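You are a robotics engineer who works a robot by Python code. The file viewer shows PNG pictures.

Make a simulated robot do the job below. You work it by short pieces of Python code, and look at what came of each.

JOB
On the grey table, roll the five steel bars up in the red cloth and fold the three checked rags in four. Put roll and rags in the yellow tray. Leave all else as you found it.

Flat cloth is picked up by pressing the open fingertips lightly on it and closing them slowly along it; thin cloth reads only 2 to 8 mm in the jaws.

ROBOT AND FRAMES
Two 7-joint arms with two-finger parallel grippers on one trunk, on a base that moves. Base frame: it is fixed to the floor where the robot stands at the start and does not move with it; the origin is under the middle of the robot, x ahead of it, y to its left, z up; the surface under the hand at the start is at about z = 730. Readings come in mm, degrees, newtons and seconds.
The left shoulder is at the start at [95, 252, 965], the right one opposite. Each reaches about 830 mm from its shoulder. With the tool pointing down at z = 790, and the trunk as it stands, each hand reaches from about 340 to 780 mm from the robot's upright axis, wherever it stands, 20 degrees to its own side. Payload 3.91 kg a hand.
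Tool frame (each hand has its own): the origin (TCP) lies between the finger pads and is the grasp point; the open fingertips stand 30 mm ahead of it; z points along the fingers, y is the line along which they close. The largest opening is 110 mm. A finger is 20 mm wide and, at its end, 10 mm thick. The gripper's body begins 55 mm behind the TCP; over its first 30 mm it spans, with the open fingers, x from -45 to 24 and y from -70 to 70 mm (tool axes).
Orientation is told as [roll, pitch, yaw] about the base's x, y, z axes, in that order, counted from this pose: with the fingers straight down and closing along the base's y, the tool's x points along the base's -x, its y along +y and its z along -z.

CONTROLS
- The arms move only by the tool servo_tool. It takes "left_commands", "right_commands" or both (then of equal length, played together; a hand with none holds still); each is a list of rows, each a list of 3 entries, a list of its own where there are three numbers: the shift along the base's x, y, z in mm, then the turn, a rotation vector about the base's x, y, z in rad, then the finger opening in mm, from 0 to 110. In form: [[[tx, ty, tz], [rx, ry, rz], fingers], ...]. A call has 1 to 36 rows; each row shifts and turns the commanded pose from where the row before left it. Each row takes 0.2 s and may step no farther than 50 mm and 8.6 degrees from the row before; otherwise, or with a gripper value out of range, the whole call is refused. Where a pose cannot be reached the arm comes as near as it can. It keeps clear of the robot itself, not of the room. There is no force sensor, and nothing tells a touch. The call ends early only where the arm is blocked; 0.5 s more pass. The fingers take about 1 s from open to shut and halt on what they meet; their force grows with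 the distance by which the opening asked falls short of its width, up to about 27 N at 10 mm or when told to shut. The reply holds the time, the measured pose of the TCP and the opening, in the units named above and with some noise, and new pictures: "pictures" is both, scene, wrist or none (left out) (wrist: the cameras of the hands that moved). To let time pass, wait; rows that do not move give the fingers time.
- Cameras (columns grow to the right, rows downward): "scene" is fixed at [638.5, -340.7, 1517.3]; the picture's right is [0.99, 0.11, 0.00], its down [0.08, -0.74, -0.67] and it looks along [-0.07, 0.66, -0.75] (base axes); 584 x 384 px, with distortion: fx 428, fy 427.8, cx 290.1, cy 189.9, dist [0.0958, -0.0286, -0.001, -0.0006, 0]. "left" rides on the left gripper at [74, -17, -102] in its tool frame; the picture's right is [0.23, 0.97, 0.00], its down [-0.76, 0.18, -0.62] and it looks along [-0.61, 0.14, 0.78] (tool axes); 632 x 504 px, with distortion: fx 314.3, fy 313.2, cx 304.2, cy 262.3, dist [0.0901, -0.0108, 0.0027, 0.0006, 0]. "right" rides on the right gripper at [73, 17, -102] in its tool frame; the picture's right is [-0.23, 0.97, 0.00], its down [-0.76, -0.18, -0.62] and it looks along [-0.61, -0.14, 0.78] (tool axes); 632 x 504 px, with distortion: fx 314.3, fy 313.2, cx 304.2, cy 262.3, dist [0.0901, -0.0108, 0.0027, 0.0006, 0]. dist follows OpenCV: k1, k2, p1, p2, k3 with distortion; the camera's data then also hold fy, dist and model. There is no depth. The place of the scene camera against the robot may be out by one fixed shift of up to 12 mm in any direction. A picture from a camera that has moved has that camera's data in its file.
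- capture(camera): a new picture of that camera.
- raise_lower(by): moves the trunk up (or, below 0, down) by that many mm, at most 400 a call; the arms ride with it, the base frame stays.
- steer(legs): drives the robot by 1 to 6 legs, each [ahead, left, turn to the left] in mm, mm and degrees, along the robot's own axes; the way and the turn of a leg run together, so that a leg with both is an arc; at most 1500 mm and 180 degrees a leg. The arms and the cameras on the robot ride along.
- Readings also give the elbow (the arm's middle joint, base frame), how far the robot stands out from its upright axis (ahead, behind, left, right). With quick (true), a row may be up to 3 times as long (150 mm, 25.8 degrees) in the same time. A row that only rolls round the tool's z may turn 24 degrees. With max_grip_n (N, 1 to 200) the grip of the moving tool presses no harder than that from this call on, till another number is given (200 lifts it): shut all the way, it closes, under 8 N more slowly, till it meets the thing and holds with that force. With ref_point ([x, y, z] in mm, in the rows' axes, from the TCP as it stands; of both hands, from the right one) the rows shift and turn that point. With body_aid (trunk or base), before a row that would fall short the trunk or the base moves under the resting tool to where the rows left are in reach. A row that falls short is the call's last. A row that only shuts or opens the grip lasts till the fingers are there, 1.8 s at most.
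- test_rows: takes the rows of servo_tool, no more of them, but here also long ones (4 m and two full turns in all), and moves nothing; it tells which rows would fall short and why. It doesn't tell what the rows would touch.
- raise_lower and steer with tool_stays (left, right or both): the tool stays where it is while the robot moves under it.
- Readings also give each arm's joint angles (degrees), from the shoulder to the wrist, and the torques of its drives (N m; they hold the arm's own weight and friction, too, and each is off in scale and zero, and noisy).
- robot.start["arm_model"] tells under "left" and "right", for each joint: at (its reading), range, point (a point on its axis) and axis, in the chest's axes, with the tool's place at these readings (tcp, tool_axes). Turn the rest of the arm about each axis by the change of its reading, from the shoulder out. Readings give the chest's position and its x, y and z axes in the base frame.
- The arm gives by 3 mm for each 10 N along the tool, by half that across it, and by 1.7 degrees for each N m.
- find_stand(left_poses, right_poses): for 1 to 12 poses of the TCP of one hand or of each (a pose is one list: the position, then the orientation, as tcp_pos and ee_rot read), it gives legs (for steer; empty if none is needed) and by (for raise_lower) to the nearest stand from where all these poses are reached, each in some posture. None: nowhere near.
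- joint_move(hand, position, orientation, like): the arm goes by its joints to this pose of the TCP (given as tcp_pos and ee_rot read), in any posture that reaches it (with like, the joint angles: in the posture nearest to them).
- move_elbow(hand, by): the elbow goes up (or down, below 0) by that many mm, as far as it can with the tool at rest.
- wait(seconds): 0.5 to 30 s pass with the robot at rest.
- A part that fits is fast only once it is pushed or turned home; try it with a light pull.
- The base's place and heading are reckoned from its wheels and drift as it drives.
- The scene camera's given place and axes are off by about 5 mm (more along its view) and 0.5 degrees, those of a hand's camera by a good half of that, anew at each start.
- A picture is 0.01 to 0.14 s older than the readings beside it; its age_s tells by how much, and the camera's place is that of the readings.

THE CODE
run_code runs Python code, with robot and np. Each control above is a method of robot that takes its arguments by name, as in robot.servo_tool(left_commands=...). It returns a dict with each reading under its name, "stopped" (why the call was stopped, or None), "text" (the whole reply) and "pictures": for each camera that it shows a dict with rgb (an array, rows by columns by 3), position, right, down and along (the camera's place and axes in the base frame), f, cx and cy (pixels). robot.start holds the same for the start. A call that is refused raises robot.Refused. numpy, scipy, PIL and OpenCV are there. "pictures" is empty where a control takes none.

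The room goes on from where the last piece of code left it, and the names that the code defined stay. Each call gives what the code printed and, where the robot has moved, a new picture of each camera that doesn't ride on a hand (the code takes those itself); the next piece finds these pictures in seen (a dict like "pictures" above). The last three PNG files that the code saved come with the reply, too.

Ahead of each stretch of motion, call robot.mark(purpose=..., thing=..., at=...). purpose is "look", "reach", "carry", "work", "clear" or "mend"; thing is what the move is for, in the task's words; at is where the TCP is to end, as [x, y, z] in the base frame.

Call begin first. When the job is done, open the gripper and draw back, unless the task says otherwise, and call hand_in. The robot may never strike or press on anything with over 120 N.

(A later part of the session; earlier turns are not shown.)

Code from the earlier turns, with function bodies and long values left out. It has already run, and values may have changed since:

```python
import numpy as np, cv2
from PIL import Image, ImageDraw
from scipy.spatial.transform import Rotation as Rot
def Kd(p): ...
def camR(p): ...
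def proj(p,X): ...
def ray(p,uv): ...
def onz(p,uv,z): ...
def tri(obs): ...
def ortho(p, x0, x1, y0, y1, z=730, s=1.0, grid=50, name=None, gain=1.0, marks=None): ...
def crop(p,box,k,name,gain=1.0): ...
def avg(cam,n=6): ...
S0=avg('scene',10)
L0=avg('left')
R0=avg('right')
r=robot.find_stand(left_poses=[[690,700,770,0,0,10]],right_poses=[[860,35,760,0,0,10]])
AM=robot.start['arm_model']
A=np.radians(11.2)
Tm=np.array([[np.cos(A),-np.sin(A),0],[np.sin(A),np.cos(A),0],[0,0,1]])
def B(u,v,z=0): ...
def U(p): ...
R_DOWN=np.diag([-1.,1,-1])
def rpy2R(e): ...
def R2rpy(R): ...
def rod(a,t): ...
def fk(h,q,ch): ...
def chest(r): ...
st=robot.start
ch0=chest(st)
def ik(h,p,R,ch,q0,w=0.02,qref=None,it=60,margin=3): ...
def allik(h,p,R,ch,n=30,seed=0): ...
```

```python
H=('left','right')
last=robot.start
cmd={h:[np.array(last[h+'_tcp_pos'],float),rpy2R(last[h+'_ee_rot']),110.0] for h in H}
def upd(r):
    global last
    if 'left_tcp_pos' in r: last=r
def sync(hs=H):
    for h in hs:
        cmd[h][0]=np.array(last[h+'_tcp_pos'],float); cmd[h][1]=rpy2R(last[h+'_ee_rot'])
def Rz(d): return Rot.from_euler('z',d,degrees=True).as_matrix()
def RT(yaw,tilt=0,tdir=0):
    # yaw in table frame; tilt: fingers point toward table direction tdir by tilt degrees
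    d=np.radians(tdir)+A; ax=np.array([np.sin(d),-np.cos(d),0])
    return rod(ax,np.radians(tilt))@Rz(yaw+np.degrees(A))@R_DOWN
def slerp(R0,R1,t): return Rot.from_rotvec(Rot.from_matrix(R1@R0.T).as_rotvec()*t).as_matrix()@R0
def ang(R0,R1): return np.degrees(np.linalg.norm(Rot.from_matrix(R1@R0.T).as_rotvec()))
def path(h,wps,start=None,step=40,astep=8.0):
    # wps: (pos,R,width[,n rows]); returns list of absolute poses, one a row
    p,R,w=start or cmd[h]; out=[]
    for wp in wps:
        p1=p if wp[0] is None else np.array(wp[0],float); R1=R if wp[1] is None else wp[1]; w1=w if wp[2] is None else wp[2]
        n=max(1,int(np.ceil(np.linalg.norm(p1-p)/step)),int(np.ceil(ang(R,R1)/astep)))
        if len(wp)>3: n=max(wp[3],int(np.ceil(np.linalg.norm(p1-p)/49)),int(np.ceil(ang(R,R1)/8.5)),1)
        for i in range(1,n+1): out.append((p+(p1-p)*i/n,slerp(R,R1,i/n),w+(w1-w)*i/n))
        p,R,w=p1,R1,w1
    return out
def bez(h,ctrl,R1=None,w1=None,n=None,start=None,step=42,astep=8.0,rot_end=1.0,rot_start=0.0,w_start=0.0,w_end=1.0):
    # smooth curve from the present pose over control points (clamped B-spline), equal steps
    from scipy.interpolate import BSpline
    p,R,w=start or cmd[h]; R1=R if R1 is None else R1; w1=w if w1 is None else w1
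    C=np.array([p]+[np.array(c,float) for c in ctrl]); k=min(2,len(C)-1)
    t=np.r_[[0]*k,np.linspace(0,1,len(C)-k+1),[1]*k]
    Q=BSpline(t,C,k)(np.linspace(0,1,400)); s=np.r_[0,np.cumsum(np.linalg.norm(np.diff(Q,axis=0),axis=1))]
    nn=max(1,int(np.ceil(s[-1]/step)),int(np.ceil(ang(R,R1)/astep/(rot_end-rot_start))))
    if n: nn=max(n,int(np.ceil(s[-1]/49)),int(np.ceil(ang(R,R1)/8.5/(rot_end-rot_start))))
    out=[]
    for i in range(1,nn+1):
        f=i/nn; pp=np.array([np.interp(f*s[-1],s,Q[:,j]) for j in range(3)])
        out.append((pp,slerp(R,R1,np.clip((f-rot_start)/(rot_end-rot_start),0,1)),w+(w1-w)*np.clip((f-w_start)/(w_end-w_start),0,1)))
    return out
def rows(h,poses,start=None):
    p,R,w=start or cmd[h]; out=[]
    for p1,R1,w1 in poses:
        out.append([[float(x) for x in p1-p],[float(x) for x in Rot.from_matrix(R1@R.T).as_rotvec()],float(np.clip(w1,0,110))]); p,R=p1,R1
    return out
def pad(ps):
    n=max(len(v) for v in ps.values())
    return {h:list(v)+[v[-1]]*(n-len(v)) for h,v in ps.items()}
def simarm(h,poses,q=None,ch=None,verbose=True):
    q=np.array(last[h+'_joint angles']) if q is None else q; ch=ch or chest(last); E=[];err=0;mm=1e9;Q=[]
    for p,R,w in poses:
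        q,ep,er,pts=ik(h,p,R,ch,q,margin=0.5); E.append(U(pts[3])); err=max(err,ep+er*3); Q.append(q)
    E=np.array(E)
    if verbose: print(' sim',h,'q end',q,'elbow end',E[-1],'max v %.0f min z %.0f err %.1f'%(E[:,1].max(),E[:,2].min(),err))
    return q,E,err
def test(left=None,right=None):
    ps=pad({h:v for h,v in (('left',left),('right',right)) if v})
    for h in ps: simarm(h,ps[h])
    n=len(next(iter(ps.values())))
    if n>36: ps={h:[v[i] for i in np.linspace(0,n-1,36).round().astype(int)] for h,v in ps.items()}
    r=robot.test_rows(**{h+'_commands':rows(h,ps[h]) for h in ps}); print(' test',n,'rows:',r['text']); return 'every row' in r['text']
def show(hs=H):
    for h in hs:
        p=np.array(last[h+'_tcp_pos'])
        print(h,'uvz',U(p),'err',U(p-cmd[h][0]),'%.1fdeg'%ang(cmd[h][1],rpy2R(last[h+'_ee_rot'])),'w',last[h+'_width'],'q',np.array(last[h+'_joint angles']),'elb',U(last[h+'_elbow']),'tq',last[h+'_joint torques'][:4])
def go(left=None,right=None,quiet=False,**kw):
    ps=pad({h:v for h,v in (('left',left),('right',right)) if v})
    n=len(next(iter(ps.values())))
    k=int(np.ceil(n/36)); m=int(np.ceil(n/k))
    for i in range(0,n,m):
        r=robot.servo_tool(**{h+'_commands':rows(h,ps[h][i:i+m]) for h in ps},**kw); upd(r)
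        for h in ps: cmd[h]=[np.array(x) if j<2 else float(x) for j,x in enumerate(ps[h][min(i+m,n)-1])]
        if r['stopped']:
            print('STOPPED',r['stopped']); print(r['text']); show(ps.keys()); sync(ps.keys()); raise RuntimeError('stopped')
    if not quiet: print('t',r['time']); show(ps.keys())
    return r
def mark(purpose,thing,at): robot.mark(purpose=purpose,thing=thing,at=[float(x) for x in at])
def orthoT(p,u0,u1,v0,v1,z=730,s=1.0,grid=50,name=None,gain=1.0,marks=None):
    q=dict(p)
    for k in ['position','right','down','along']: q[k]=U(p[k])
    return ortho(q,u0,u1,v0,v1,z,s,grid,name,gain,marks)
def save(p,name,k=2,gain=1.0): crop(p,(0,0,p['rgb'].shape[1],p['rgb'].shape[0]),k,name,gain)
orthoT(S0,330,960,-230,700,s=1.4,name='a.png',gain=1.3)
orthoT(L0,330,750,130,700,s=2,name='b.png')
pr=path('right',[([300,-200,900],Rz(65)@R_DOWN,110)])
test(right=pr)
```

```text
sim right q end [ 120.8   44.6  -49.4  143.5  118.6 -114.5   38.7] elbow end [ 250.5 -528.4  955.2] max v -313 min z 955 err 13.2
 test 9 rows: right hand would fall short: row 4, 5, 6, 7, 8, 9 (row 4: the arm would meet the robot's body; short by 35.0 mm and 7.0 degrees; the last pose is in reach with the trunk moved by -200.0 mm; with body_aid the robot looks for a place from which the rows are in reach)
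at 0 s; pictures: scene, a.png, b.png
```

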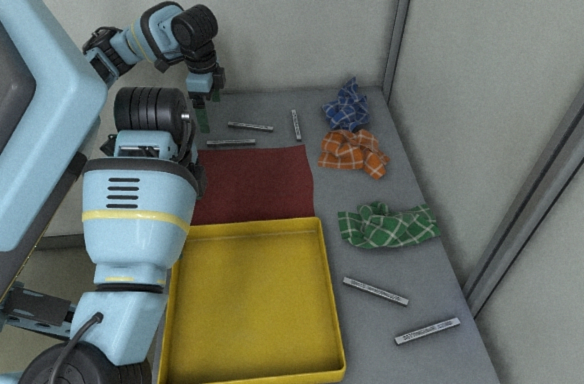

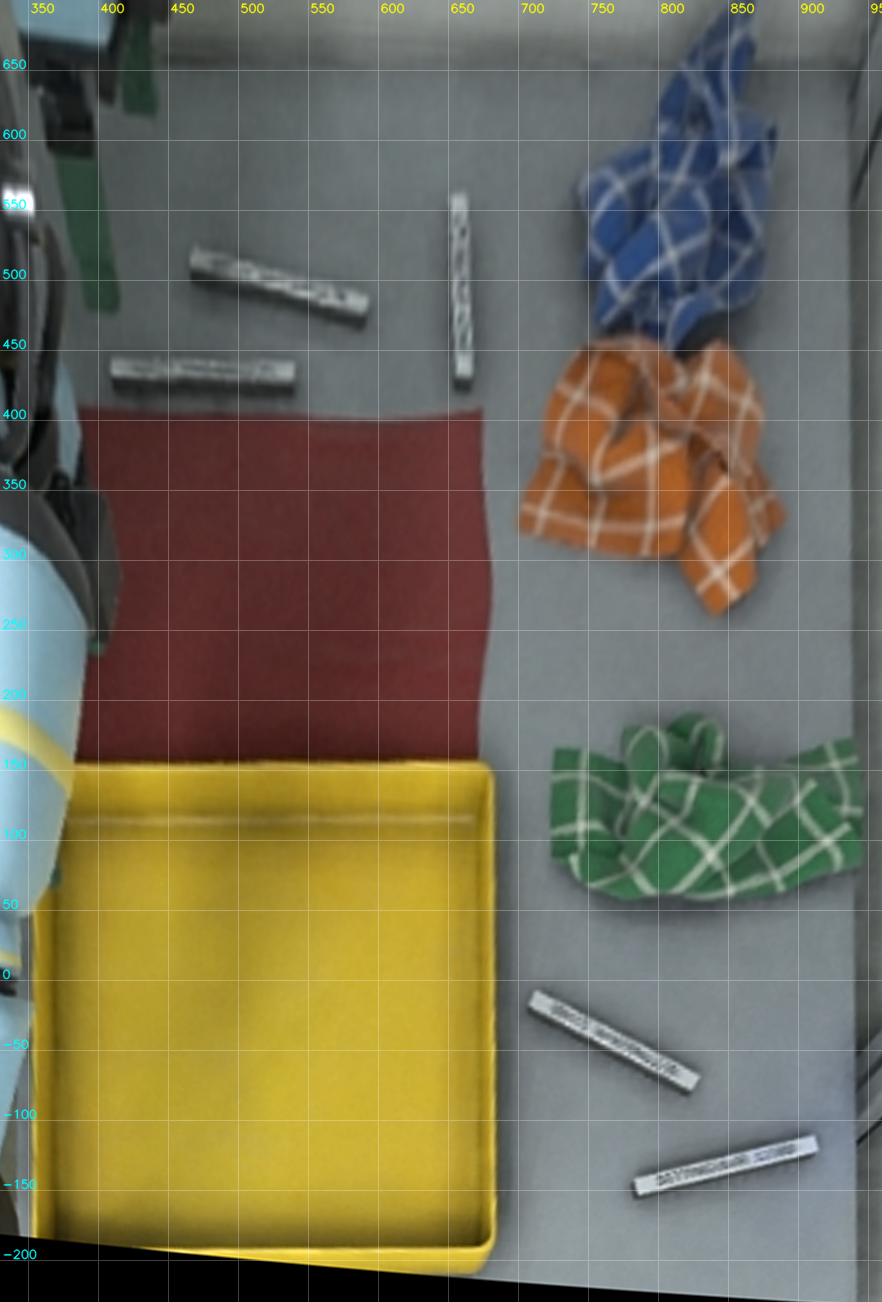

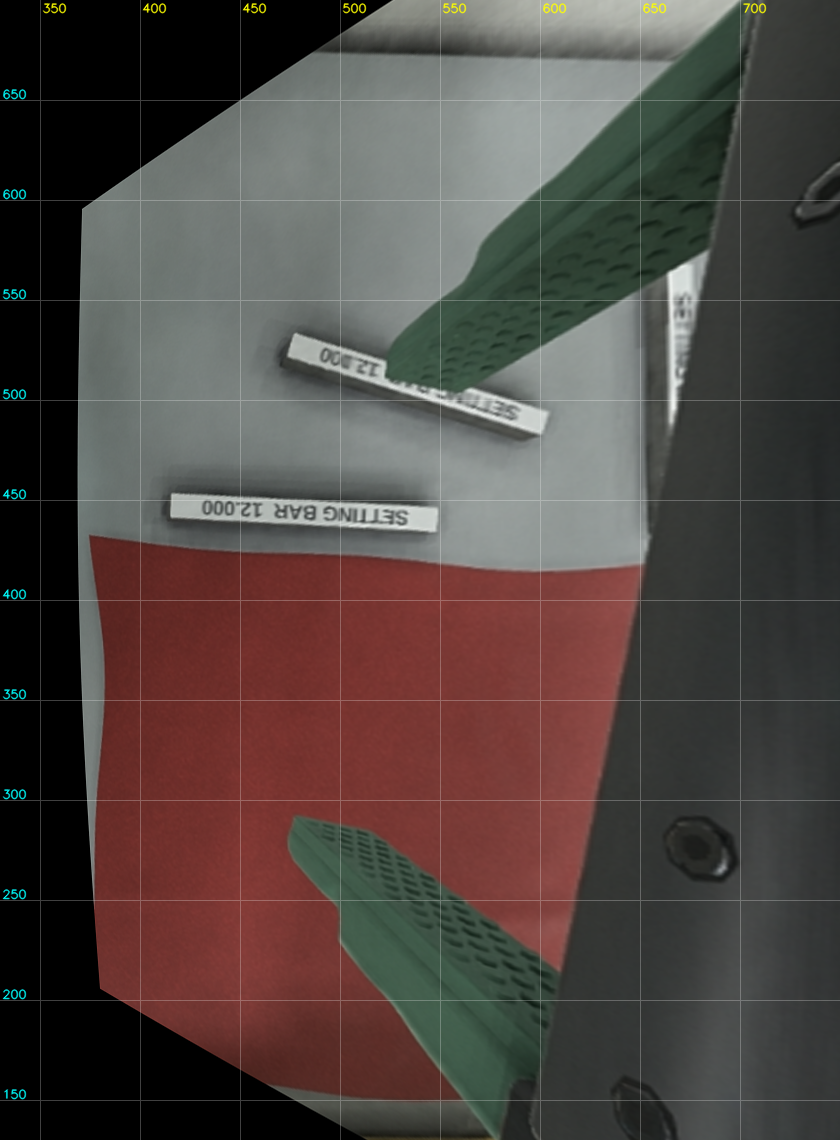

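```python
mark('reach','steel bars',last['left_tcp_pos'])
r=robot.raise_lower(by=150,tool_stays='both'); upd(r); print(r['text']); sync(); show()
ch=chest(last)
for h in H: print(fk(h,last[h+'_joint angles'],ch)[2][1], fk(h,last[h+'_joint angles'],ch)[0])
```

```text
time: 2.9
left_tcp_pos: [362.1, 473.5, 895.1]
left_ee_rot: [0.3, 0.3, -0.5]
left_width: 110.1
left_joint angles: [-10.0, 83.5, 38.4, 121.0, 85.0, -92.2, 26.4]
left_joint torques: [5.98, 10.25, 8.04, 0.51, -0.06, -0.1, 0.01]
left_elbow: [75.0, 585.0, 1077.9]
right_tcp_pos: [428.0, 72.7, 990.0]
right_ee_rot: [-0.5, 0.1, -0.1]
right_width: 110.1
right_joint angles: [119.7, 0.7, -78.2, 91.4, 90.8, -102.3, 90.9]
right_joint torques: [23.84, -0.17, 8.27, -0.02, -0.2, -0.05, -0.06]
right_elbow: [402.9, -227.0, 1116.8]
trunk travel left (down, up): [-374.0, 140.0]
robot x, y, heading: [-2.8, -2.3, 0.1]
stands out: [480.0, 300.0, 650.0, 310.0]
chest position: [52.1, -0.3, 1117.5]
chest axes: [[0.8731, 0.0, -0.4875], [0.0, 1.0, 0.0001], [0.4875, -0.0001, 0.8731]]
left uvz [447.2 394.2 895.1] err [0. 0. 0.] 0.0deg w 110.1 q [-10.   83.5  38.4 121.   85.  -92.2  26.4] elb [ 187.2  559.3 1077.9] tq [5.98, 10.25, 8.04, 0.51]
right uvz [434.  -11.8 990. ] err [0. 0. 0.] 0.0deg w 110.1 q [ 119.7    0.7  -78.2   91.4   90.8 -102.3   90.9] elb [ 351.1 -300.9 1116.8] tq [23.84, -0.17, 8.27, -0.02]
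[  69.6  251.7 1107.8] [362.2 473.6 895. ]
[  69.6 -252.3 1107.7] [428.3  72.3 990. ]
at 3 s; pictures: scene
```

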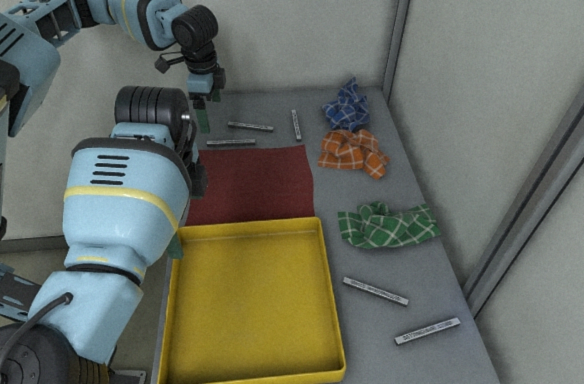

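```python
for tgt,yaw in [([300,-200,900],65),([320,-250,880],70),([340,-200,880],80),([330,-280,860],70)]:
    pr=bez('right',[[430,-100,920],tgt],Rz(yaw)@R_DOWN)
    print(tgt,yaw); test(right=pr)
crop(seen['scene'],(0,230,200,384),5,'a.png',1.5)
```

```text
[300, -200, 900] 65
 sim right q end [  96.7   51.7  -70.6  143.5   84.7 -102.2   24.1] elbow end [ 182.8 -541.8 1029.7] max v -335 min z 1030 err 21.0
 test 9 rows: right hand would fall short: row 9 (row 9: joint 4 at its end (1 is at the shoulder); short by 22.0 mm and 4.0 degrees; the last pose is in reach with the trunk moved by 50.0 mm; with body_aid the robot looks for a place from which the rows are in reach)
[320, -250, 880] 70
 sim right q end [100.9  65.4 -79.3 143.5  81.1 -92.6   7.2] elbow end [ 118.4 -576.7 1061.2] max v -338 min z 1061 err 5.1
 test 9 rows: every row is in reach
[340, -200, 880] 80
 sim right q end [105.3  53.8 -83.6 139.7  81.1 -93.1   5.1] elbow end [ 181.3 -549.  1058.2] max v -327 min z 1058 err 0.0
 test 11 rows: every row is in reach
[330, -280, 860] 70
 sim right q end [101.6  71.5 -84.4 141.6  77.8 -87.5   0.1] elbow end [  86.  -586.3 1070. ] max v -337 min z 1061 err 0.0
 test 10 rows: every row is in reach
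at 3 s; pictures: scene, a.png
```

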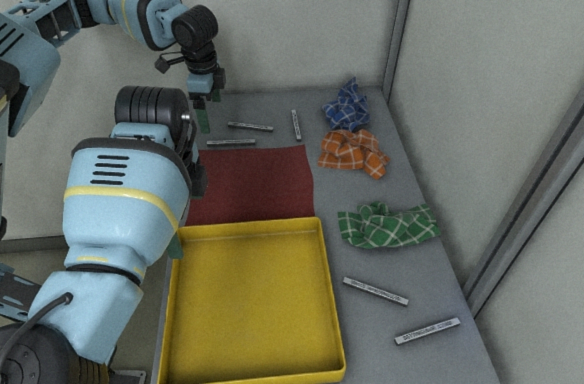

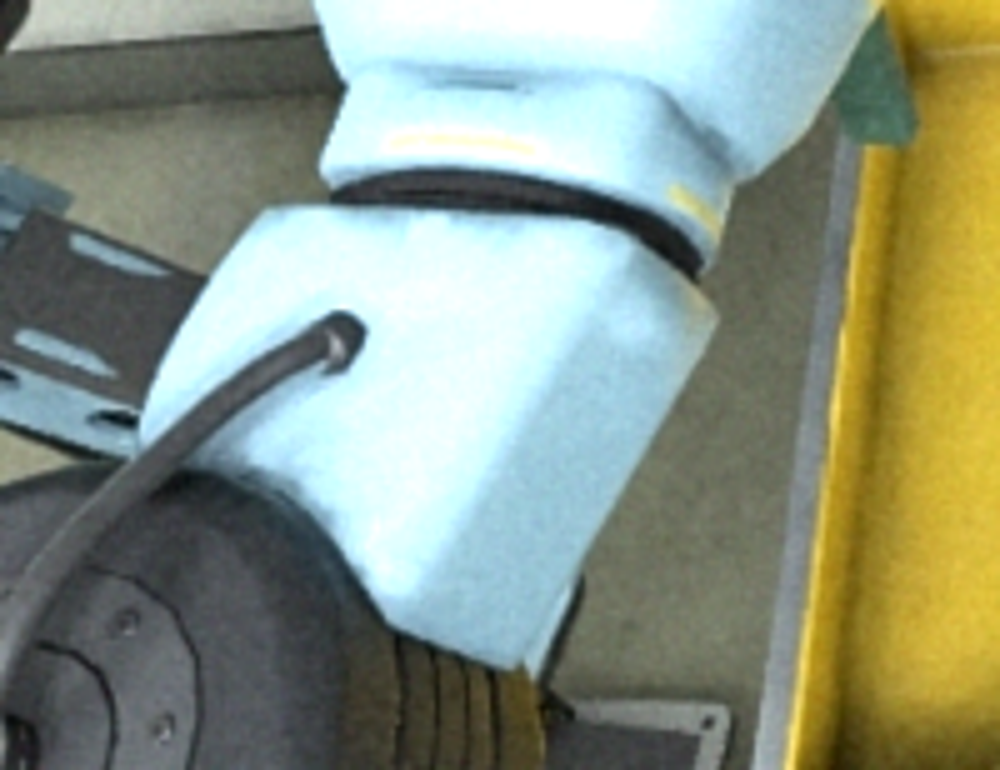

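```python
pr=bez('right',[[430,-100,920],[328,-225,880]],Rz(70)@R_DOWN)
if test(right=pr):
    mark('look','room under the grey table',pr[-1][0])
    go(right=pr)
    R1=avg('right'); save(R1,'a.png',2,1.2); S1=avg('scene',10); save(S1,'b.png',2,1.3)
```

```text
sim right q end [104.4  59.9 -82.9 142.7  80.9 -92.4  12.2] elbow end [ 150.  -565.1 1062.1] max v -336 min z 1061 err 0.0
 test 9 rows: every row is in reach
t 5.4
right uvz [ 277.7 -284.5  880.6] err [-0.3 -0.   0.6] 0.4deg w 110.1 q [107.3  60.4 -86.6 142.6  81.2 -90.1  12. ] elb [ 148.8 -566.6 1073. ] tq [15.73, 0.34, 7.18, 1.19]
at 5 s; pictures: scene, a.png, b.png
```

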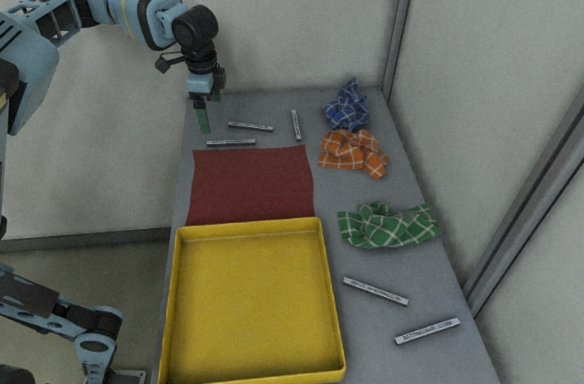

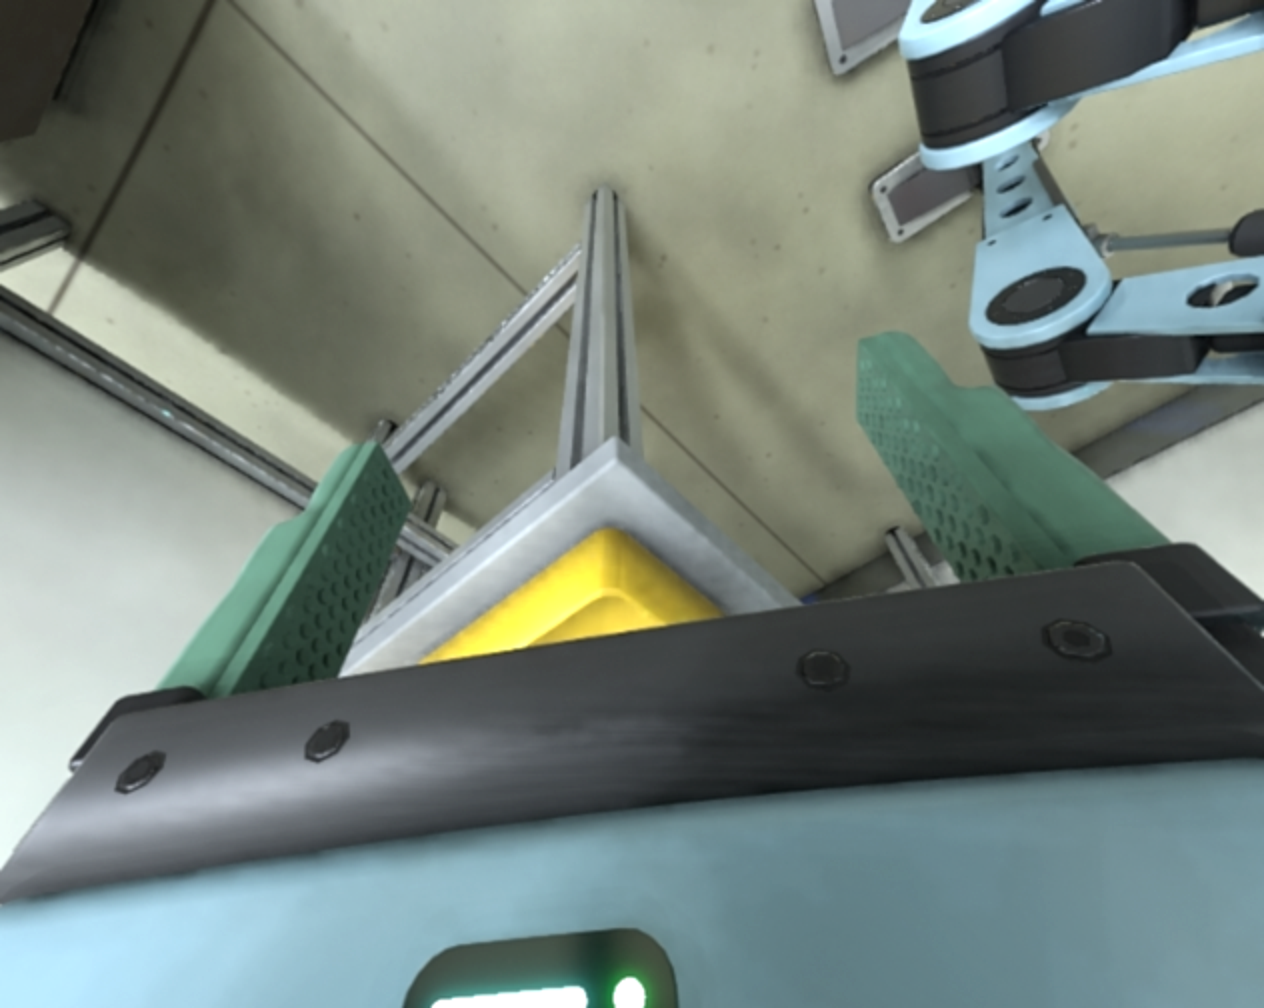

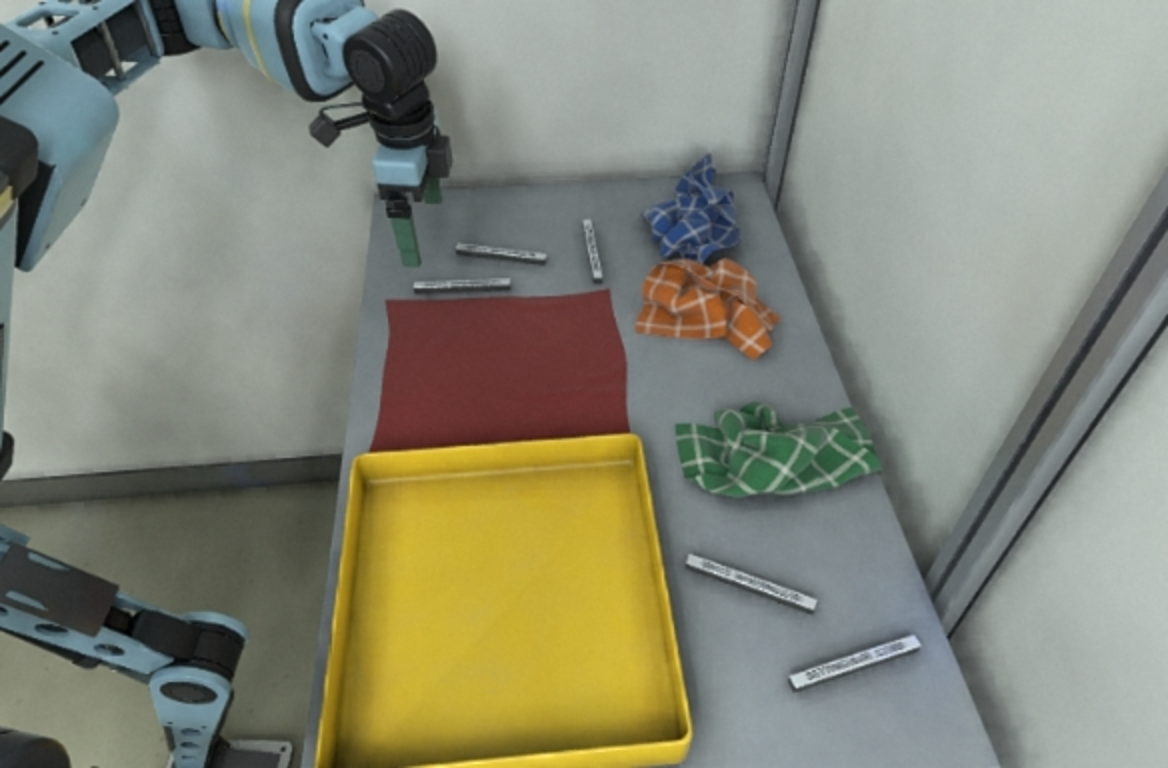

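```python
print('knee',tri([(S1,(187/2,690/2)),(R1,(1035/2,297/2))]))
print('foot',tri([(S1,(291/2,742/2)),(R1,(897/2,240/2))]))
print('R foot',onz(R1,(838/2,73/2),20))
print('table leg R',U(onz(R1,(604/2,195/2),0)),'L',U(onz(R1,(893/2,532/2),0)))
print('wall foot',U(onz(R1,[(1105/2,478/2),(1262/2,402/2)],0)),U(onz(S1,[(2,252),(165,240)],0)))
print('table corner',tri([(R0,(84,101)),(R1,(616/2,438/2))]), U(tri([(R0,(84,101)),(R1,(616/2,438/2))])[0]))
print('tray rim corner',tri([(R0,(102,131)),(R1,(614/2,594/2))]))
ch1=chest(last)
def stand_chest(u,v,th,ch=ch1):
    R=Rz(th+np.degrees(A)); return (B(u,v,0)+R@(ch[0]-np.array([-2.8,-2.3,0])),R@ch[1])
for u,v,th in [(60,100,15),(100,50,25),(100,150,10),(130,200,0),(60,200,0),(120,120,20)]:
    c=stand_chest(u,v,th); out=[]
    for h,pts in (('left',[(380,400),(670,400),(742,567),(698,322),(850,300),(500,0)]),('right',[(380,190),(380,430),(670,190),(670,430),(848,-132),(728,165),(850,290),(450,-100)])):
        s=U(fk(h,AM[h]['q0'],c)[2][1]); out.append((h,s[:2].round(),[int(np.hypot(*(np.array(p)-s[:2]))) for p in pts]))
    print((u,v,th),out)
```

```text
knee (array([113.9,  37.3, 478.2]), [7.3495366890264116, 7.349536689026484])
foot (array([ 93.1, 137.5,  26.9]), [12.870599444187883, 12.870599444187866])
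R foot [ 88.  -76.1  20. ]
table leg R [ 364.6 -196.9    0. ] L [379.9 639.8   0. ]
wall foot [[  51.4  781.8    0. ]
 [-170.1  789.9    0. ]] [[-520.8  656.7    0. ]
 [ 120.9  654.4    0. ]]
table corner (array([ 376.3, -153.4,  716.8]), [6.644752700940867, 6.644752700940938]) [ 339.4 -223.6  716.8]
tray rim corner (array([ 399.7, -115.1,  777.8]), [3.5956199152236734, 3.5956199152236765])
(60, 100, 15) [('left', array([ 64., 365.]), [318, 607, 707, 635, 788, 568]), ('right', array([ 194., -122.]), [363, 582, 569, 728, 653, 606, 774, 256])]
(100, 50, 25) [('left', array([ 58., 311.]), [334, 618, 730, 640, 792, 540]), ('right', array([ 271., -145.]), [352, 585, 521, 700, 577, 552, 724, 184])]
(100, 150, 10) [('left', array([127., 413.]), [253, 543, 634, 578, 732, 556]), ('right', array([214., -83.]), [319, 539, 531, 686, 635, 570, 737, 236])]
(130, 200, 0) [('left', array([202., 455.]), [186, 471, 551, 513, 666, 543]), ('right', array([202., -49.]), [298, 511, 525, 669, 651, 567, 731, 253])]
(60, 200, 0) [('left', array([132., 455.]), [253, 540, 620, 581, 734, 584]), ('right', array([132., -49.]), [344, 539, 588, 720, 720, 633, 794, 321])]
(120, 120, 20) [('left', array([101., 384.]), [279, 569, 666, 600, 754, 554]), ('right', array([273., -90.]), [299, 530, 485, 653, 576, 521, 690, 177])]
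at 5 s; pictures: none, as the robot has not moved
```

```python
def swivel_sweep(h,p,R,c,q0):
    q,ep,er,pts=ik(h,p,R,c,q0,it=150)
    if ep>1 or er>1: return None
    res=[(q,pts[3])]
    for sg in (1,-1):
        qq=q.copy(); prev=None
        for k in range(80):
            pp,RR,pts,ax=fk(h,qq,c); J=np.vstack([np.cross(ax,pp-pts).T/300,ax.T]); n=np.linalg.svd(J)[2][-1]
            n=n*sg*np.sign(n[0]+1e-9) if prev is None else n*np.sign(n@prev); prev=n
            qn=qq+n*5
            if (qn<AM[h]['rg'][:,0]+3).any() or (qn>AM[h]['rg'][:,1]-3).any(): break
            qq,ep,er,pts=ik(h,p,R,c,qn); res.append((qq,pts[3]))
    return res
keys=[('bar1',475,444,760,0),('bar2',532,507,760,-18),('bar3',658,497,760,-90),('far',655,380,760,-90),('near',392,380,760,-90),('nearup',480,380,860,-90),('pile',564,288,800,-90),('lift',560,400,1000,-90)]
for stn in [(100,150,10),(130,90,16),(110,80,14),(110,60,18),(100,100,12)]:
    c=stand_chest(*stn); print(stn,'shoulders',[U(fk(h,AM[h]['q0'],c)[2][1])[:2] for h in H])
    for nm,u,v,z,yw in keys:
        s=swivel_sweep('left',B(u,v,z),RT(yw),c,last['left_joint angles'])
        if s is None: print('  ',nm,'none'); continue
        E=np.array([U(e) for q,e in s]); i=E[:,2].argmin(); j=E[:,2].argmax()
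        print('  ',nm,'low',E[i],'high',E[j],'max v %.0f'%E[:,1].max(),'j4 %.0f'%s[0][0][3])
```

```text
(100, 150, 10) shoulders [array([126.8, 413.3]), array([214.3, -83. ])]
   bar1 low [ 331.5  676.9 1093. ] high [ 367.2  639.1 1163.5] max v 677 j4 117
   bar2 low [ 323.1  683.2 1093.4] high [ 359.6  646.6 1164.7] max v 683 j4 103
   bar3 none
   far none
   near low [ 356.5  654.8 1086. ] high [ 374.4  637.5 1119.5] max v 655 j4 133
   nearup low [ 355.   657.2 1102.7] high [ 366.6  633.6 1184.8] max v 657 j4 123
   pile none
   lift low [ 375.8  636.1 1115.3] high [ 355.7  629.  1222.6] max v 639 j4 104
(130, 90, 16) shoulders [array([129.1, 354.7]), array([ 268. , -129.8])]
   bar1 low [ 291.5  646.3 1093.9] high [ 337.1  608.8 1171.7] max v 646 j4 116
   bar2 low [ 295.   644.2 1092.4] high [ 339.4  607.4 1169.4] max v 644 j4 100
   bar3 none
   far none
   near low [ 303.9  639.  1092.9] high [ 345.4  605.1 1156. ] max v 639 j4 133
   nearup low [ 312.   634.1 1099.4] high [ 333.8  598.  1212.4] max v 634 j4 123
   pile none
   lift low [ 345.3  609.4 1117.2] high [ 323.6  591.3 1243.2] max v 612 j4 104
(110, 80, 14) shoulders [array([118.3, 344.6]), array([ 240.3, -144.5])]
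   bar1 low [ 282.2  635.5 1096.4] high [ 332.2  591.4 1180.6] max v 635 j4 113
   bar2 low [ 288.2  631.8 1092.3] high [ 335.8  590.1 1173.4] max v 632 j4 96
   bar3 none
   far none
   near low [ 284.6  633.7 1089.2] high [ 337.7  589.2 1170.5] max v 634 j4 131
   nearup low [ 300.3  624.8 1105. ] high [ 324.3  581.3 1224.7] max v 625 j4 121
   pile none
   lift low [ 336.   598.1 1113.9] high [ 313.4  573.7 1255.2] max v 601 j4 101
(110, 60, 18) shoulders [array([ 99.9, 324.5]), array([ 255.6, -154.8])]
   bar1 low [ 262.2  616.1 1092.7] high [ 305.   581.8 1167.8] max v 616 j4 108
   bar2 low [ 277.5  607.  1093.2] high [ 309.1  581.9 1149.9] max v 607 j4 90
   bar3 none
   far none
   near low [ 258.7  618.1 1094.3] high [ 305.   582.1 1166.6] max v 618 j4 128
   nearup low [ 276.8  607.6 1096.3] high [ 298.7  575.4 1205.6] max v 608 j4 116
   pile none
   lift low [ 317.2  578.  1122.1] high [ 303.9  571.9 1203.7] max v 579 j4 96
(100, 100, 12) shoulders [array([117.6, 364.1]), array([ 222.3, -128.9])]
   bar1 low [ 294.2  647.4 1095.6] high [ 342.7  600.6 1180.8] max v 647 j4 114
   bar2 low [ 296.4  645.9 1093.1] high [ 343.3  601.6 1175.2] max v 646 j4 98
   bar3 none
   far none
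   near low [ 304.5  640.4 1090.7] high [ 349.1  599.  1163.2] max v 640 j4 132
   nearup low [ 313.1  634.9 1099.5] high [ 334.8  592.7 1220.3] max v 635 j4 121
   pile none
   lift low [ 346.2  607.8 1110.5] high [ 322.1  586.4 1252.7] max v 611 j4 102
at 5 s; pictures: none, as the robot has not moved
```

```python
s=swivel_sweep('left',cmd['left'][0],cmd['left'][1],chest(last),last['left_joint angles'])
for q,e in sorted(s,key=lambda a:a[1][2])[::4]: print(q,U(e))
qn=np.array([70,40,-40,110,70,-100,0.])
for stn in [(100,150,10),(130,90,16),(110,80,14),(100,100,12)]:
    c=stand_chest(*stn); print(stn,'shoulders',[U(fk(h,AM[h]['q0'],c)[2][1])[:2] for h in H])
    for nm,u,v,z,yw in keys:
        q0=qn.copy(); q0[6]=yw+30
        s=swivel_sweep('left',B(u,v,z),RT(yw),c,q0)
        if s is None: print('  ',nm,'none'); continue
        E=np.array([U(e) for q,e in s]); i=E[:,2].argmin(); j=E[:,2].argmax()
        print('  ',nm,'low',E[i],s[i][0].round(),'high',E[j],'max v %.0f'%E[:,1].max())
```

```text
[  23.8   66.    17.2  121.    74.1 -111.8   22.7] [193.3 532.7 980.7]
[  13.3   76.1   20.3  121.    80.4 -100.7   25.3] [ 188.2  551.9 1034.9]
[ -0.9  81.9  30.2 121.   83.8 -94.   26.2] [ 187.7  558.1 1069. ]
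[-15.7  84.3  42.9 121.   85.4 -90.8  26.5] [ 188.2  559.7 1085.2]
[-30.3  85.4  56.3 121.   86.3 -89.   26.7] [ 188.7  560.1 1094.6]
[-44.8  86.   70.  121.   86.9 -87.7  26.8] [ 189.1  560.3 1101.2]
[-59.2  86.2  83.8 121.   87.4 -86.6  26.8] [ 189.5  560.3 1106.7]
(100, 150, 10) shoulders [array([126.8, 413.3]), array([214.3, -83. ])]
   bar1 low [229.2 605.6 856.5] [  52.   34.  -35.  117.   44. -112.   37.] high [ 368.9  636.5 1166.7] max v 687
   bar2 low [250.8 596.  859.1] [  55.   31.  -26.  103.   41. -111.    3.] high [ 358.6  648.1 1162.9] max v 690
   bar3 low [362.  451.4 875.6] [  69.   -0.   -1.   69.    0. -110.  -99.] high [ 422.2  567.  1136.5] max v 612
   far low [357.9 399.1 869. ] [  67.   -8.  -11.   72.    0. -111.  -86.] high [ 447.3  501.5 1143.3] max v 559
   near low [214.8 615.7 858.9] [  51.   37.  -50.  133.   44. -111.  -33.] high [ 394.1  607.8 1158.3] max v 672
   nearup low [325.6 626.2 946.1] [  81.   36.  -57.  123.   67. -112.  -27.] high [ 374.7  575.2 1264.7] max v 659
   pile low [367.8 508.1 898.8] [  76.   13.  -56.   97.   48. -111.  -37.] high [ 440.2  455.6 1217.7] max v 557
   lift low [ 382.6  625.7 1076.6] [ 110.   34.  -64.  104.   87. -112.  -32.] high [ 335.1  564.1 1323.2] max v 639
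(130, 90, 16) shoulders [array([129.1, 354.7]), array([ 268. , -129.8])]
   bar1 low [204.3 558.5 856. ] [  51.   34.  -31.  116.   44. -112.   27.] high [ 333.1  613.3 1165.6] max v 652
   bar2 low [239.8 544.6 858.2] [  56.   29.  -23.  100.   39. -112.   -7.] high [ 329.4  618.4 1154.6] max v 649
   bar3 low [366.7 419.5 884. ] [  71.   -0.   -1.   66.    0. -108. -105.] high [ 411.8  531.2 1133. ] max v 573
   far low [358.  369.2 866.9] [  67.   -7.  -11.   73.    1. -111.  -92.] high [ 437.5  478.1 1145.8] max v 534
   near low [167.3 570.1 857.3] [  45.   40.  -41.  133.   44. -112.  -46.] high [ 344.1  606.6 1154. ] max v 649
   nearup low [288.4 598.3 945.7] [  79.   39.  -54.  123.   67. -112.  -36.] high [ 343.3  566.3 1254.6] max v 635
   pile low [349.4 489.7 898. ] [  76.   16.  -56.  100.   50. -111.  -42.] high [ 431.4  440.7 1223.2] max v 542
   lift low [ 353.9  599.7 1076.5] [ 110.   36.  -64.  104.   87. -112.  -40.] high [ 315.2  535.3 1320.5] max v 612
(110, 80, 14) shoulders [array([118.3, 344.6]), array([ 240.3, -144.5])]
   bar1 low [200.  552.5 861.3] [  51.   36.  -29.  113.   44. -111.   26.] high [ 320.2  605.6 1162.6] max v 641
   bar2 low [237.2 536.8 863.7] [  57.   30.  -22.   96.   39. -111.   -9.] high [ 325.6  602.  1159. ] max v 636
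   bar3 low [365.7 414.  896.2] [  74.    1.    1.   61.   -0. -106. -106.] high [ 404.5  516.4 1125. ] max v 555
   far low [356.  363.5 875.7] [  69.   -6.   -9.   69.    1. -110.  -93.] high [ 427.7  467.4 1139.6] max v 519
   near low [157.9 557.3 855.2] [  43.   39.  -36.  131.   44. -112.  -49.] high [ 325.6  603.1 1152.8] max v 642
   nearup low [277.6 588.7 946.4] [  78.   41.  -51.  121.   67. -112.  -39.] high [ 328.9  566.7 1243.9] max v 626
   pile low [338.1 475.4 894.8] [  74.   17.  -52.   98.   48. -112.  -46.] high [ 419.7  446.1 1212.4] max v 534
   lift low [ 343.8  589.  1077. ] [ 110.   38.  -63.  101.   86. -112.  -43.] high [ 308.   520.5 1321.3] max v 601
(100, 100, 12) shoulders [array([117.6, 364.1]), array([ 222.3, -128.9])]
   bar1 low [206.5 566.  858.9] [  51.   35.  -30.  114.   44. -111.   28.] high [ 331.3  615.4 1162.8] max v 654
   bar2 low [239.7 551.3 861.5] [  56.   30.  -22.   98.   39. -111.   -6.] high [ 332.4  615.3 1159. ] max v 651
   bar3 low [363.7 424.5 892.1] [  73.    1.    1.   62.   -0. -106. -104.] high [ 407.3  529.6 1127. ] max v 569
   far low [355.6 373.6 875.6] [  69.   -6.   -9.   69.    1. -110.  -91.] high [ 431.   476.2 1139.3] max v 529
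   near low [173.2 577.7 859. ] [  46.   40.  -40.  132.   44. -111.  -44.] high [ 343.2  606.5 1153.9] max v 651
   nearup low [289.3 599.2 945.9] [  78.   40.  -52.  121.   67. -112.  -36.] high [ 340.2  572.2 1246.9] max v 636
   pile low [344.2 482.5 894.7] [  75.   16.  -52.   97.   47. -112.  -44.] high [ 423.8  451.6 1211. ] max v 540
   lift low [ 353.   598.9 1076.9] [ 110.   37.  -63.  102.   86. -112.  -40.] high [ 314.   531.2 1322.3] max v 611
at 5 s; pictures: none, as the robot has not moved
```

```python
q=np.array([21,68,17.5,121,75,-109.5,23.])
for stn in [(150,25,25),(150,35,23)]:
    q=np.array([21,68,17.5,121,75,-109.5,23.])
    for f in np.linspace(0,1,9):
        c=stand_chest(-3+f*(stn[0]+3),-2+f*(stn[1]+2),-11.1+f*(stn[2]+11.1))
        q,ep,er,pts=ik('left',cmd['left'][0],cmd['left'][1],c,q,margin=.5)
    print(stn,q,U(pts[3]),ep)
    stt=cmd['left']
    for nm,u,v,z,yw in [('b1',475,444,760,0),('b2',532,480,790,-18),('b3',658,497,760,-90),('b2',532,530,760,-18),('pile',564,288,790,-90),('far',655,380,760,-90),('fold',560,380,800,-90),('near',392,380,760,-90),('up',520,380,900,-90),('far',650,380,770,-90)]:
        ps=path('left',[(B(u,v,z),RT(yw),30)],start=stt); print(nm,end=''); q,E,err=simarm('left',ps,q,c); stt=ps[-1]
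    q=np.array(last['right_joint angles']); p,R,_,_=fk('right',q,c); stt=(p,R,110); print(U(p))
    for nm,u,v,z,yw in [('b4',768,-45,760,-28),('b5',848,-132,760,14),('pile',564,288,790,90),('far',655,195,760,90),('near',392,195,760,90),('up',520,195,900,90),('pile',564,288,760,90),('pileup',564,288,900,90),('tray',520,-80,880,0),('tray',520,-140,765,0)]:
        ps=path('right',[(B(u,v,z),RT(yw),30)],start=stt); print(nm,end=''); q,E,err=simarm('right',ps,q,c); stt=ps[-1]
print(U(onz(R1,(15,68),0)),U(onz(R1,(30,50),0)),U(onz(R1,(52,0),0)))
print(U(onz(R0,(116,163),0)),U(onz(R0,(0,247),0)),U(onz(R0,(0,218),0)))
```

```text
(150, 25, 25) [  82.2   42.1  -50.7  123.3   73.1 -114.5   31.5] [221.3 566.5 967.7] 0.00020219445848527508
b1 sim left q end [ 71.2  43.3 -55.4 106.7  57.9 -96.9  26. ] elbow end [188.  555.6 929.1] max v 566 min z 929 err 0.0
b2 sim left q end [ 81.2  38.9 -57.1  93.1  61.6 -97.5   0.8] elbow end [233.4 553.7 953.9] max v 556 min z 937 err 0.0
b3 sim left q end [ 95.8  17.3 -68.7  47.2  64.4 -84.8 -88.1] elbow end [352.6 480.1 991. ] max v 549 min z 957 err 0.0
b2 sim left q end [ 80.8  40.7 -58.1  84.4  61.7 -91.6  -7.7] elbow end [224.8 558.8 955.9] max v 559 min z 956 err 0.0
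pile sim left q end [ 88.7  20.  -73.3  95.7  62.  -97.5 -45.4] elbow end [327.3 484.3 954.1] max v 555 min z 951 err 0.0
far sim left q end [ 93.4  14.  -72.4  62.7  63.1 -87.8 -69.6] elbow end [358.4 461.5 975.4] max v 483 min z 959 err 0.0
fold sim left q end [ 89.9  30.2 -70.3  94.9  65.4 -95.7 -55.9] elbow end [290.6 529.5 971.8] max v 529 min z 971 err 0.1
near sim left q end [ 75.9  52.4 -72.8 127.1  59.  -90.7 -44.4] elbow end [158.6 581.6 962. ] max v 582 min z 960 err 0.0
up sim left q end [  96.2   35.6  -64.6  108.4   75.6 -106.4  -48.4] elbow end [ 278.9  555.5 1010.6] max v 579 min z 968 err 0.0
far sim left q end [ 93.8  15.4 -72.2  65.7  63.6 -89.1 -68.3] elbow end [354.9 468.5 978.1] max v 543 min z 978 err 0.0
[543.8 -37.  880.6]
b4 sim right q end [ 95.5  52.1 -83.8  91.1  75.2 -77.9  92.8] elbow end [ 614.6 -302.9 1022. ] max v -303 min z 1022 err 0.0
b5 sim right q end [ 97.7  54.4 -84.3  72.3  81.6 -75.1  29.4] elbow end [ 612.8 -313.6 1033.3] max v -307 min z 1025 err 0.0
pile sim right q end [103.2   1.5 -92.   78.1  74.9 -84.4  12.6] elbow end [ 602.2  -15.9 1017.7] max v -16 min z 1015 err 0.0
far sim right q end [101.7  18.  -92.9  82.6  74.5 -79.9   1.4] elbow end [ 633.6 -106.6 1011.6] max v -40 min z 1012 err 0.0
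near sim right q end [ 94.5   4.3 -99.7 112.7  63.1 -89.4  45.6] elbow end [592.5 -39.  966.8] max v -39 min z 967 err 0.0
up sim right q end [109.6  15.4 -83.8 110.   82.6 -96.5  28.6] elbow end [ 640.4  -87.5 1059.2] max v -49 min z 986 err 0.0
pile sim right q end [ 99.6   0.9 -92.3  75.5  71.7 -82.8  11.1] elbow end [594.6 -15.3 997.9] max v -15 min z 998 err 0.0
pileup sim right q end [111.1   2.3 -83.5  83.   81.4 -95.1  14.8] elbow end [ 613.8  -15.7 1067.5] max v -16 min z 1015 err 0.0
tray sim right q end [  73.4   61.1  -50.5  143.5   79.  -105.6   99. ] elbow end [ 566.3 -365.2  994.1] max v -43 min z 994 err 35.1
tray sim right q end [ 26.5  70.5 -30.6 143.5  52.4 -87.8  84.3] elbow end [ 469.7 -441.7  983.8] max v -384 min z 960 err 34.0
(150, 35, 23) [  81.1   43.7  -50.   125.8   73.8 -114.5   34.4] [230.5 577.7 967.4] 0.00028919235245105463
b1 sim left q end [ 69.5  45.4 -54.7 109.6  58.  -96.7  28.6] elbow end [193.4 568.7 930.1] max v 578 min z 930 err 0.0
b2 sim left q end [ 79.5  41.3 -56.2  96.4  62.  -97.6   3.4] elbow end [237.1 567.2 953.3] max v 569 min z 937 err 0.0
b3 sim left q end [ 94.2  21.3 -68.1  53.5  64.3 -85.8 -84.3] elbow end [351.5 500.5 985.6] max v 563 min z 956 err 0.0
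b2 sim left q end [ 78.9  43.4 -57.   88.1  62.  -91.6  -5.1] elbow end [226.4 572.9 955.4] max v 573 min z 955 err 0.0
pile sim left q end [ 87.8  21.5 -72.7  97.9  61.8 -98.  -43. ] elbow end [335.9 493.9 951.2] max v 569 min z 948 err 0.0
far sim left q end [ 92.3  16.8 -71.7  66.8  62.8 -88.6 -66.7] elbow end [362.7 476.6 971.4] max v 494 min z 956 err 0.0
fold sim left q end [ 88.8  32.2 -69.6  97.8  65.3 -96.1 -53.4] elbow end [297.6 541.1 969.6] max v 541 min z 968 err 0.0
near sim left q end [ 74.5  53.7 -72.4 129.4  58.2 -90.7 -41.6] elbow end [168.7 592.7 962. ] max v 593 min z 959 err 0.0
up sim left q end [  95.2   37.3  -63.7  111.1   75.9 -106.8  -45.7] elbow end [ 287.8  566.2 1008.4] max v 590 min z 967 err 0.0
far sim left q end [ 92.7  18.  -71.5  69.6  63.3 -89.9 -65.5] elbow end [359.5 483.1 974.3] max v 554 min z 974 err 0.0
[541.4 -40.7 880.6]
b4 sim right q end [ 95.8  50.2 -83.8  89.6  75.1 -78.3  91.1] elbow end [ 607.  -298.9 1020. ] max v -299 min z 1020 err 0.0
b5 sim right q end [ 98.1  51.9 -84.2  70.   81.5 -75.5  27.6] elbow end [ 606.7 -306.5 1031.1] max v -303 min z 1023 err 0.0
pile sim right q end [103.1   0.5 -92.2  78.2  74.8 -84.5  11.7] elbow end [ 597.7  -16.5 1017.3] max v -17 min z 1015 err 0.0
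far sim right q end [101.8  16.7 -93.   82.2  74.5 -80.    0.2] elbow end [ 627.3 -106.2 1011.3] max v -40 min z 1011 err 0.0
near sim right q end [  94.5    3.9 -100.1  113.2   62.9  -89.5   44.6] elbow end [588.7 -42.2 966.2] max v -42 min z 966 err 0.0
up sim right q end [109.6  14.6 -83.9 110.1  82.6 -96.5  27.5] elbow end [ 635.   -89.7 1059. ] max v -52 min z 985 err 0.0
pile sim right q end [ 99.5  -0.1 -92.6  75.6  71.6 -82.9  10.3] elbow end [590.1 -15.8 997.5] max v -16 min z 998 err 0.0
pileup sim right q end [111.1   1.3 -83.6  83.1  81.3 -95.1  14. ] elbow end [ 609.3  -16.4 1067.2] max v -16 min z 1014 err 0.0
tray sim right q end [  76.5   61.8  -53.8  143.5   79.2 -104.    97.5] elbow end [ 556.  -369.9 1002.5] max v -44 min z 1002 err 30.6
tray sim right q end [ 32.3  72.3 -36.5 143.3  53.2 -86.2  83.9] elbow end [ 464.  -441.1  993.3] max v -388 min z 970 err 29.2
[ 849.7 -737.     0. ] [ 781.6 -725.2    0. ] [ 643.2 -722.8    0. ]
[ 486.2 -760.7    0. ] [  576.8 -1440.2     0. ] [  485.  -1312.1     0. ]
at 5 s; pictures: none, as the robot has not moved
```

```python
mark('reach','steel bars',cmd['left'][0])
r=robot.move_elbow(hand='left',by=-90); upd(r); print(r['stopped']); show(['left'])
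La=avg('left')
stn=(125,33,20)
q=np.array(last['left_joint angles']);mv=0
for f in np.linspace(0,1,9):
    c=stand_chest(-3+f*(stn[0]+3),-2+f*(stn[1]+2),-11.1+f*(stn[2]+11.1))
    q,ep,er,pts=ik('left',cmd['left'][0],cmd['left'][1],c,q,margin=.5); mv=max(mv,U(pts[3])[1])
print(q,mv)
d=B(stn[0],stn[1])[:2]-np.array([-2.8,-2.3]); th=np.radians(stn[2]+11.1)
V=np.array([[np.sin(th),-(1-np.cos(th))],[1-np.cos(th),np.sin(th)]])/th
al=np.linalg.solve(V,d); print(d,al)
if mv<590 and last['left_joint angles'][0]>5:
    r=robot.steer(legs=[[float(al[0]),float(al[1]),float(np.degrees(th))]],tool_stays='left'); upd(r); print(r['text']); sync(); show()
    Lb=avg('left')
    a=orthoT(La,330,750,130,700,s=1.5); b=orthoT(Lb,330,750,130,700,s=1.5); Image.fromarray(np.hstack([a,b])).save('a.png')
```

```text
None
left uvz [447.7 395.1 895.6] err [0.5 0.9 0.5] 0.3deg w 110.1 q [  22.7   67.1   17.8  120.8   75.  -110.5   22.8] elb [191.6 535.1 985.9] tq [5.85, 13.16, 7.29, 2.13]
[  80.2   44.8  -47.9  123.5   73.1 -114.5   33.4] 573.8828862756735
[119.  59.] [132.1  25.2]
time: 11.9
left_tcp_pos: [361.1, 471.3, 896.0]
left_ee_rot: [0.4, 0.4, -0.6]
left_width: 110.1
left_joint angles: [78.8, 44.3, -45.9, 123.7, 72.5, -116.0, 33.1]
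left_joint torques: [12.47, 2.93, 7.19, 2.2, 0.04, 0.01, -0.05]
left_elbow: [113.0, 602.0, 961.9]
right_tcp_pos: [511.3, 31.6, 880.8]
right_ee_rot: [0.2, -0.3, 100.6]
right_width: 110.1
right_joint angles: [107.4, 60.4, -86.6, 142.6, 81.3, -90.1, 12.1]
right_joint torques: [14.53, 1.26, 7.77, 0.87, -0.25, -0.02, -0.16]
right_elbow: [604.1, -263.9, 1072.9]
trunk travel left (down, up): [-374.0, 140.0]
robot x, y, heading: [115.0, 59.6, 30.6]
stands out: [480.0, 300.0, 540.0, 590.0]
chest position: [159.1, 84.5, 1119.3]
chest axes: [[0.7522, 0.4457, -0.4852], [-0.5098, 0.8603, -0.0002], [0.4174, 0.2475, 0.8744]]
left uvz [445.8 392.2 896. ] err [0. 0. 0.] 0.0deg w 110.1 q [  78.8   44.3  -45.9  123.7   72.5 -116.    33.1] elb [227.8 568.6 961.9] tq [12.47, 2.93, 7.19, 2.2]
right uvz [507.7 -68.3 880.8] err [0. 0. 0.] 0.0deg w 110.1 q [107.4  60.4 -86.6 142.6  81.3 -90.1  12.1] elb [ 541.3 -376.2 1072.9] tq [14.53, 1.26, 7.77, 0.87]
at 12 s; pictures: scene, a.png
```

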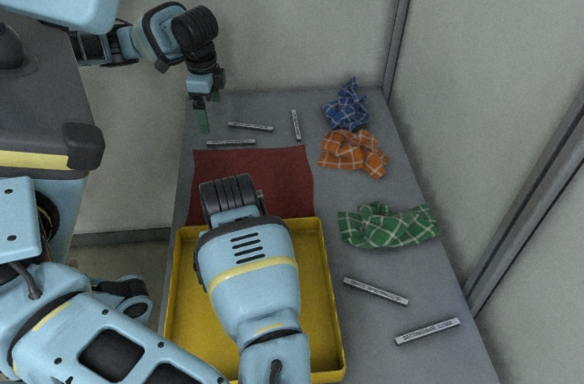

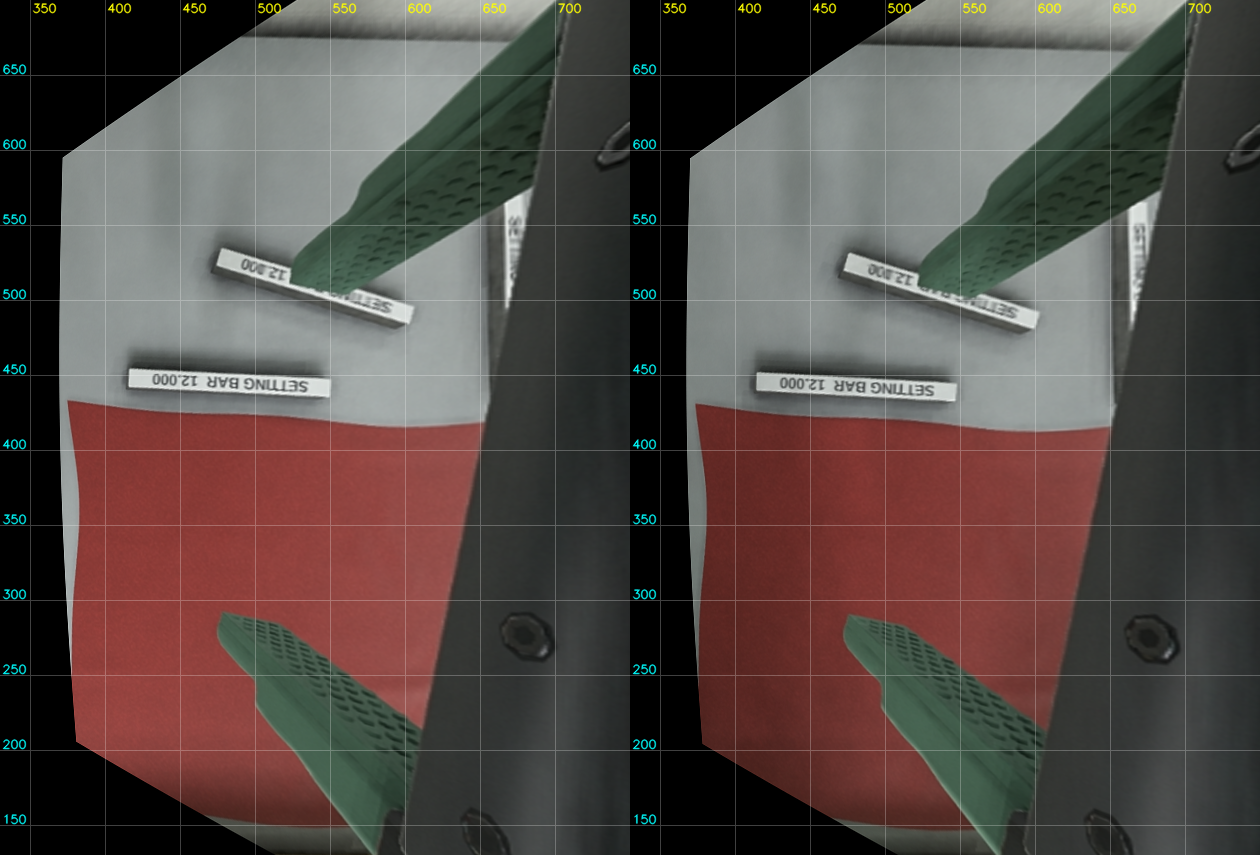

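```python
def findbar(p,c,z=742,half=85,s=3,thr=None,name=None):
    u0,u1,v0,v1=c[0]-half,c[0]+half,c[1]-half,c[1]+half
    im=orthoT(p,u0,u1,v0,v1,z,s,grid=0)
    g=im.astype(float); lum=g.mean(2); sat=g.max(2)-g.min(2)
    if thr is None: thr=(np.percentile(lum[sat<25],99)+np.percentile(lum[(sat<25)&(lum>60)],60))/2
    m=((lum>thr)&(sat<30)).astype(np.uint8); m=cv2.morphologyEx(m,cv2.MORPH_CLOSE,np.ones((7,7)))
    n,lab,stt,cen=cv2.connectedComponentsWithStats(m); out=[]
    for i in range(1,n):
        if stt[i,4]<200*s*s: continue
        pts=np.argwhere(lab==i)[:,::-1].astype(np.float32); rc=cv2.minAreaRect(pts); bx=cv2.boxPoints(rc)
        W=np.c_[u0+bx[:,0]/s,v1-bx[:,1]/s]; e=[W[1]-W[0],W[2]-W[1]]; e.sort(key=lambda a:-np.linalg.norm(a))
        a=(np.degrees(np.arctan2(e[0][1],e[0][0]))+90)%180-90
        out.append((W.mean(0),a,np.linalg.norm(e[0]),np.linalg.norm(e[1]))); cv2.polylines(im,[bx.round().astype(np.int32)],True,(255,0,0),1)
        print('  bar',W.mean(0),'ang %.1f len %.1f wid %.1f'%out[-1][1:])
    if name: Image.fromarray(im).save(name)
    return out
findbar(Lb,(500,470),half=110)
pl=bez('left',[B(470,440,860),B(474,440,815)],RT(-3),36)
pr=bez('right',[B(700,-90,890),B(850,-122,850)],RT(14),40)
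if test(pl,pr):
    mark('reach','steel bars',pl[-1][0])
    go(pl,pr)
    L2=avg('left');R2=avg('right'); save(L2,'a.png',1.5); save(R2,'b.png',1.5)
    findbar(L2,(500,470),half=110); findbar(R2,(830,-90),half=120)
```

```text
bar [530.2 501. ] ang -17.2 len 127.3 wid 11.4
  bar [475.9 440. ] ang -3.3 len 127.3 wid 11.4
 sim left q end [  72.2   46.8  -48.2  111.6   62.8 -103.8   27.5] elbow end [200.6 570.  944.9] max v 574 min z 945 err 0.0
 sim right q end [108.8  42.3 -83.6  60.1  83.7 -85.8  23.1] elbow end [ 587.8 -282.7 1065.7] max v -283 min z 1066 err 0.1
 test 10 rows: every row is in reach
t 14.5
left uvz [473.8 440.2 814.9] err [-0.2  0.2 -0.1] 0.2deg w 36.0 q [ 78.6  50.  -57.1 111.5  67.  -98.7  29.7] elb [203.4 583.7 970.8] tq [12.38, 4.04, 8.02, 2.58]
right uvz [ 850.  -122.6  850.8] err [-0.  -0.6  0.8] 0.4deg w 40.2 q [108.   42.1 -81.6  59.8  82.8 -86.8  22.7] elb [ 588.2 -282.6 1062.1] tq [27.2, 1.37, 7.41, 1.55]
  bar [476.5 440. ] ang -3.1 len 126.7 wid 11.5
  bar [794.8 -66.5] ang -29.1 len 52.1 wid 11.1
  bar [ 837.1 -136.5] ang 12.1 len 127.5 wid 11.6
  bar [ 794.8 -193. ] ang 0.0 len 37.7 wid 33.3
at 15 s; pictures: scene, a.png, b.png
```

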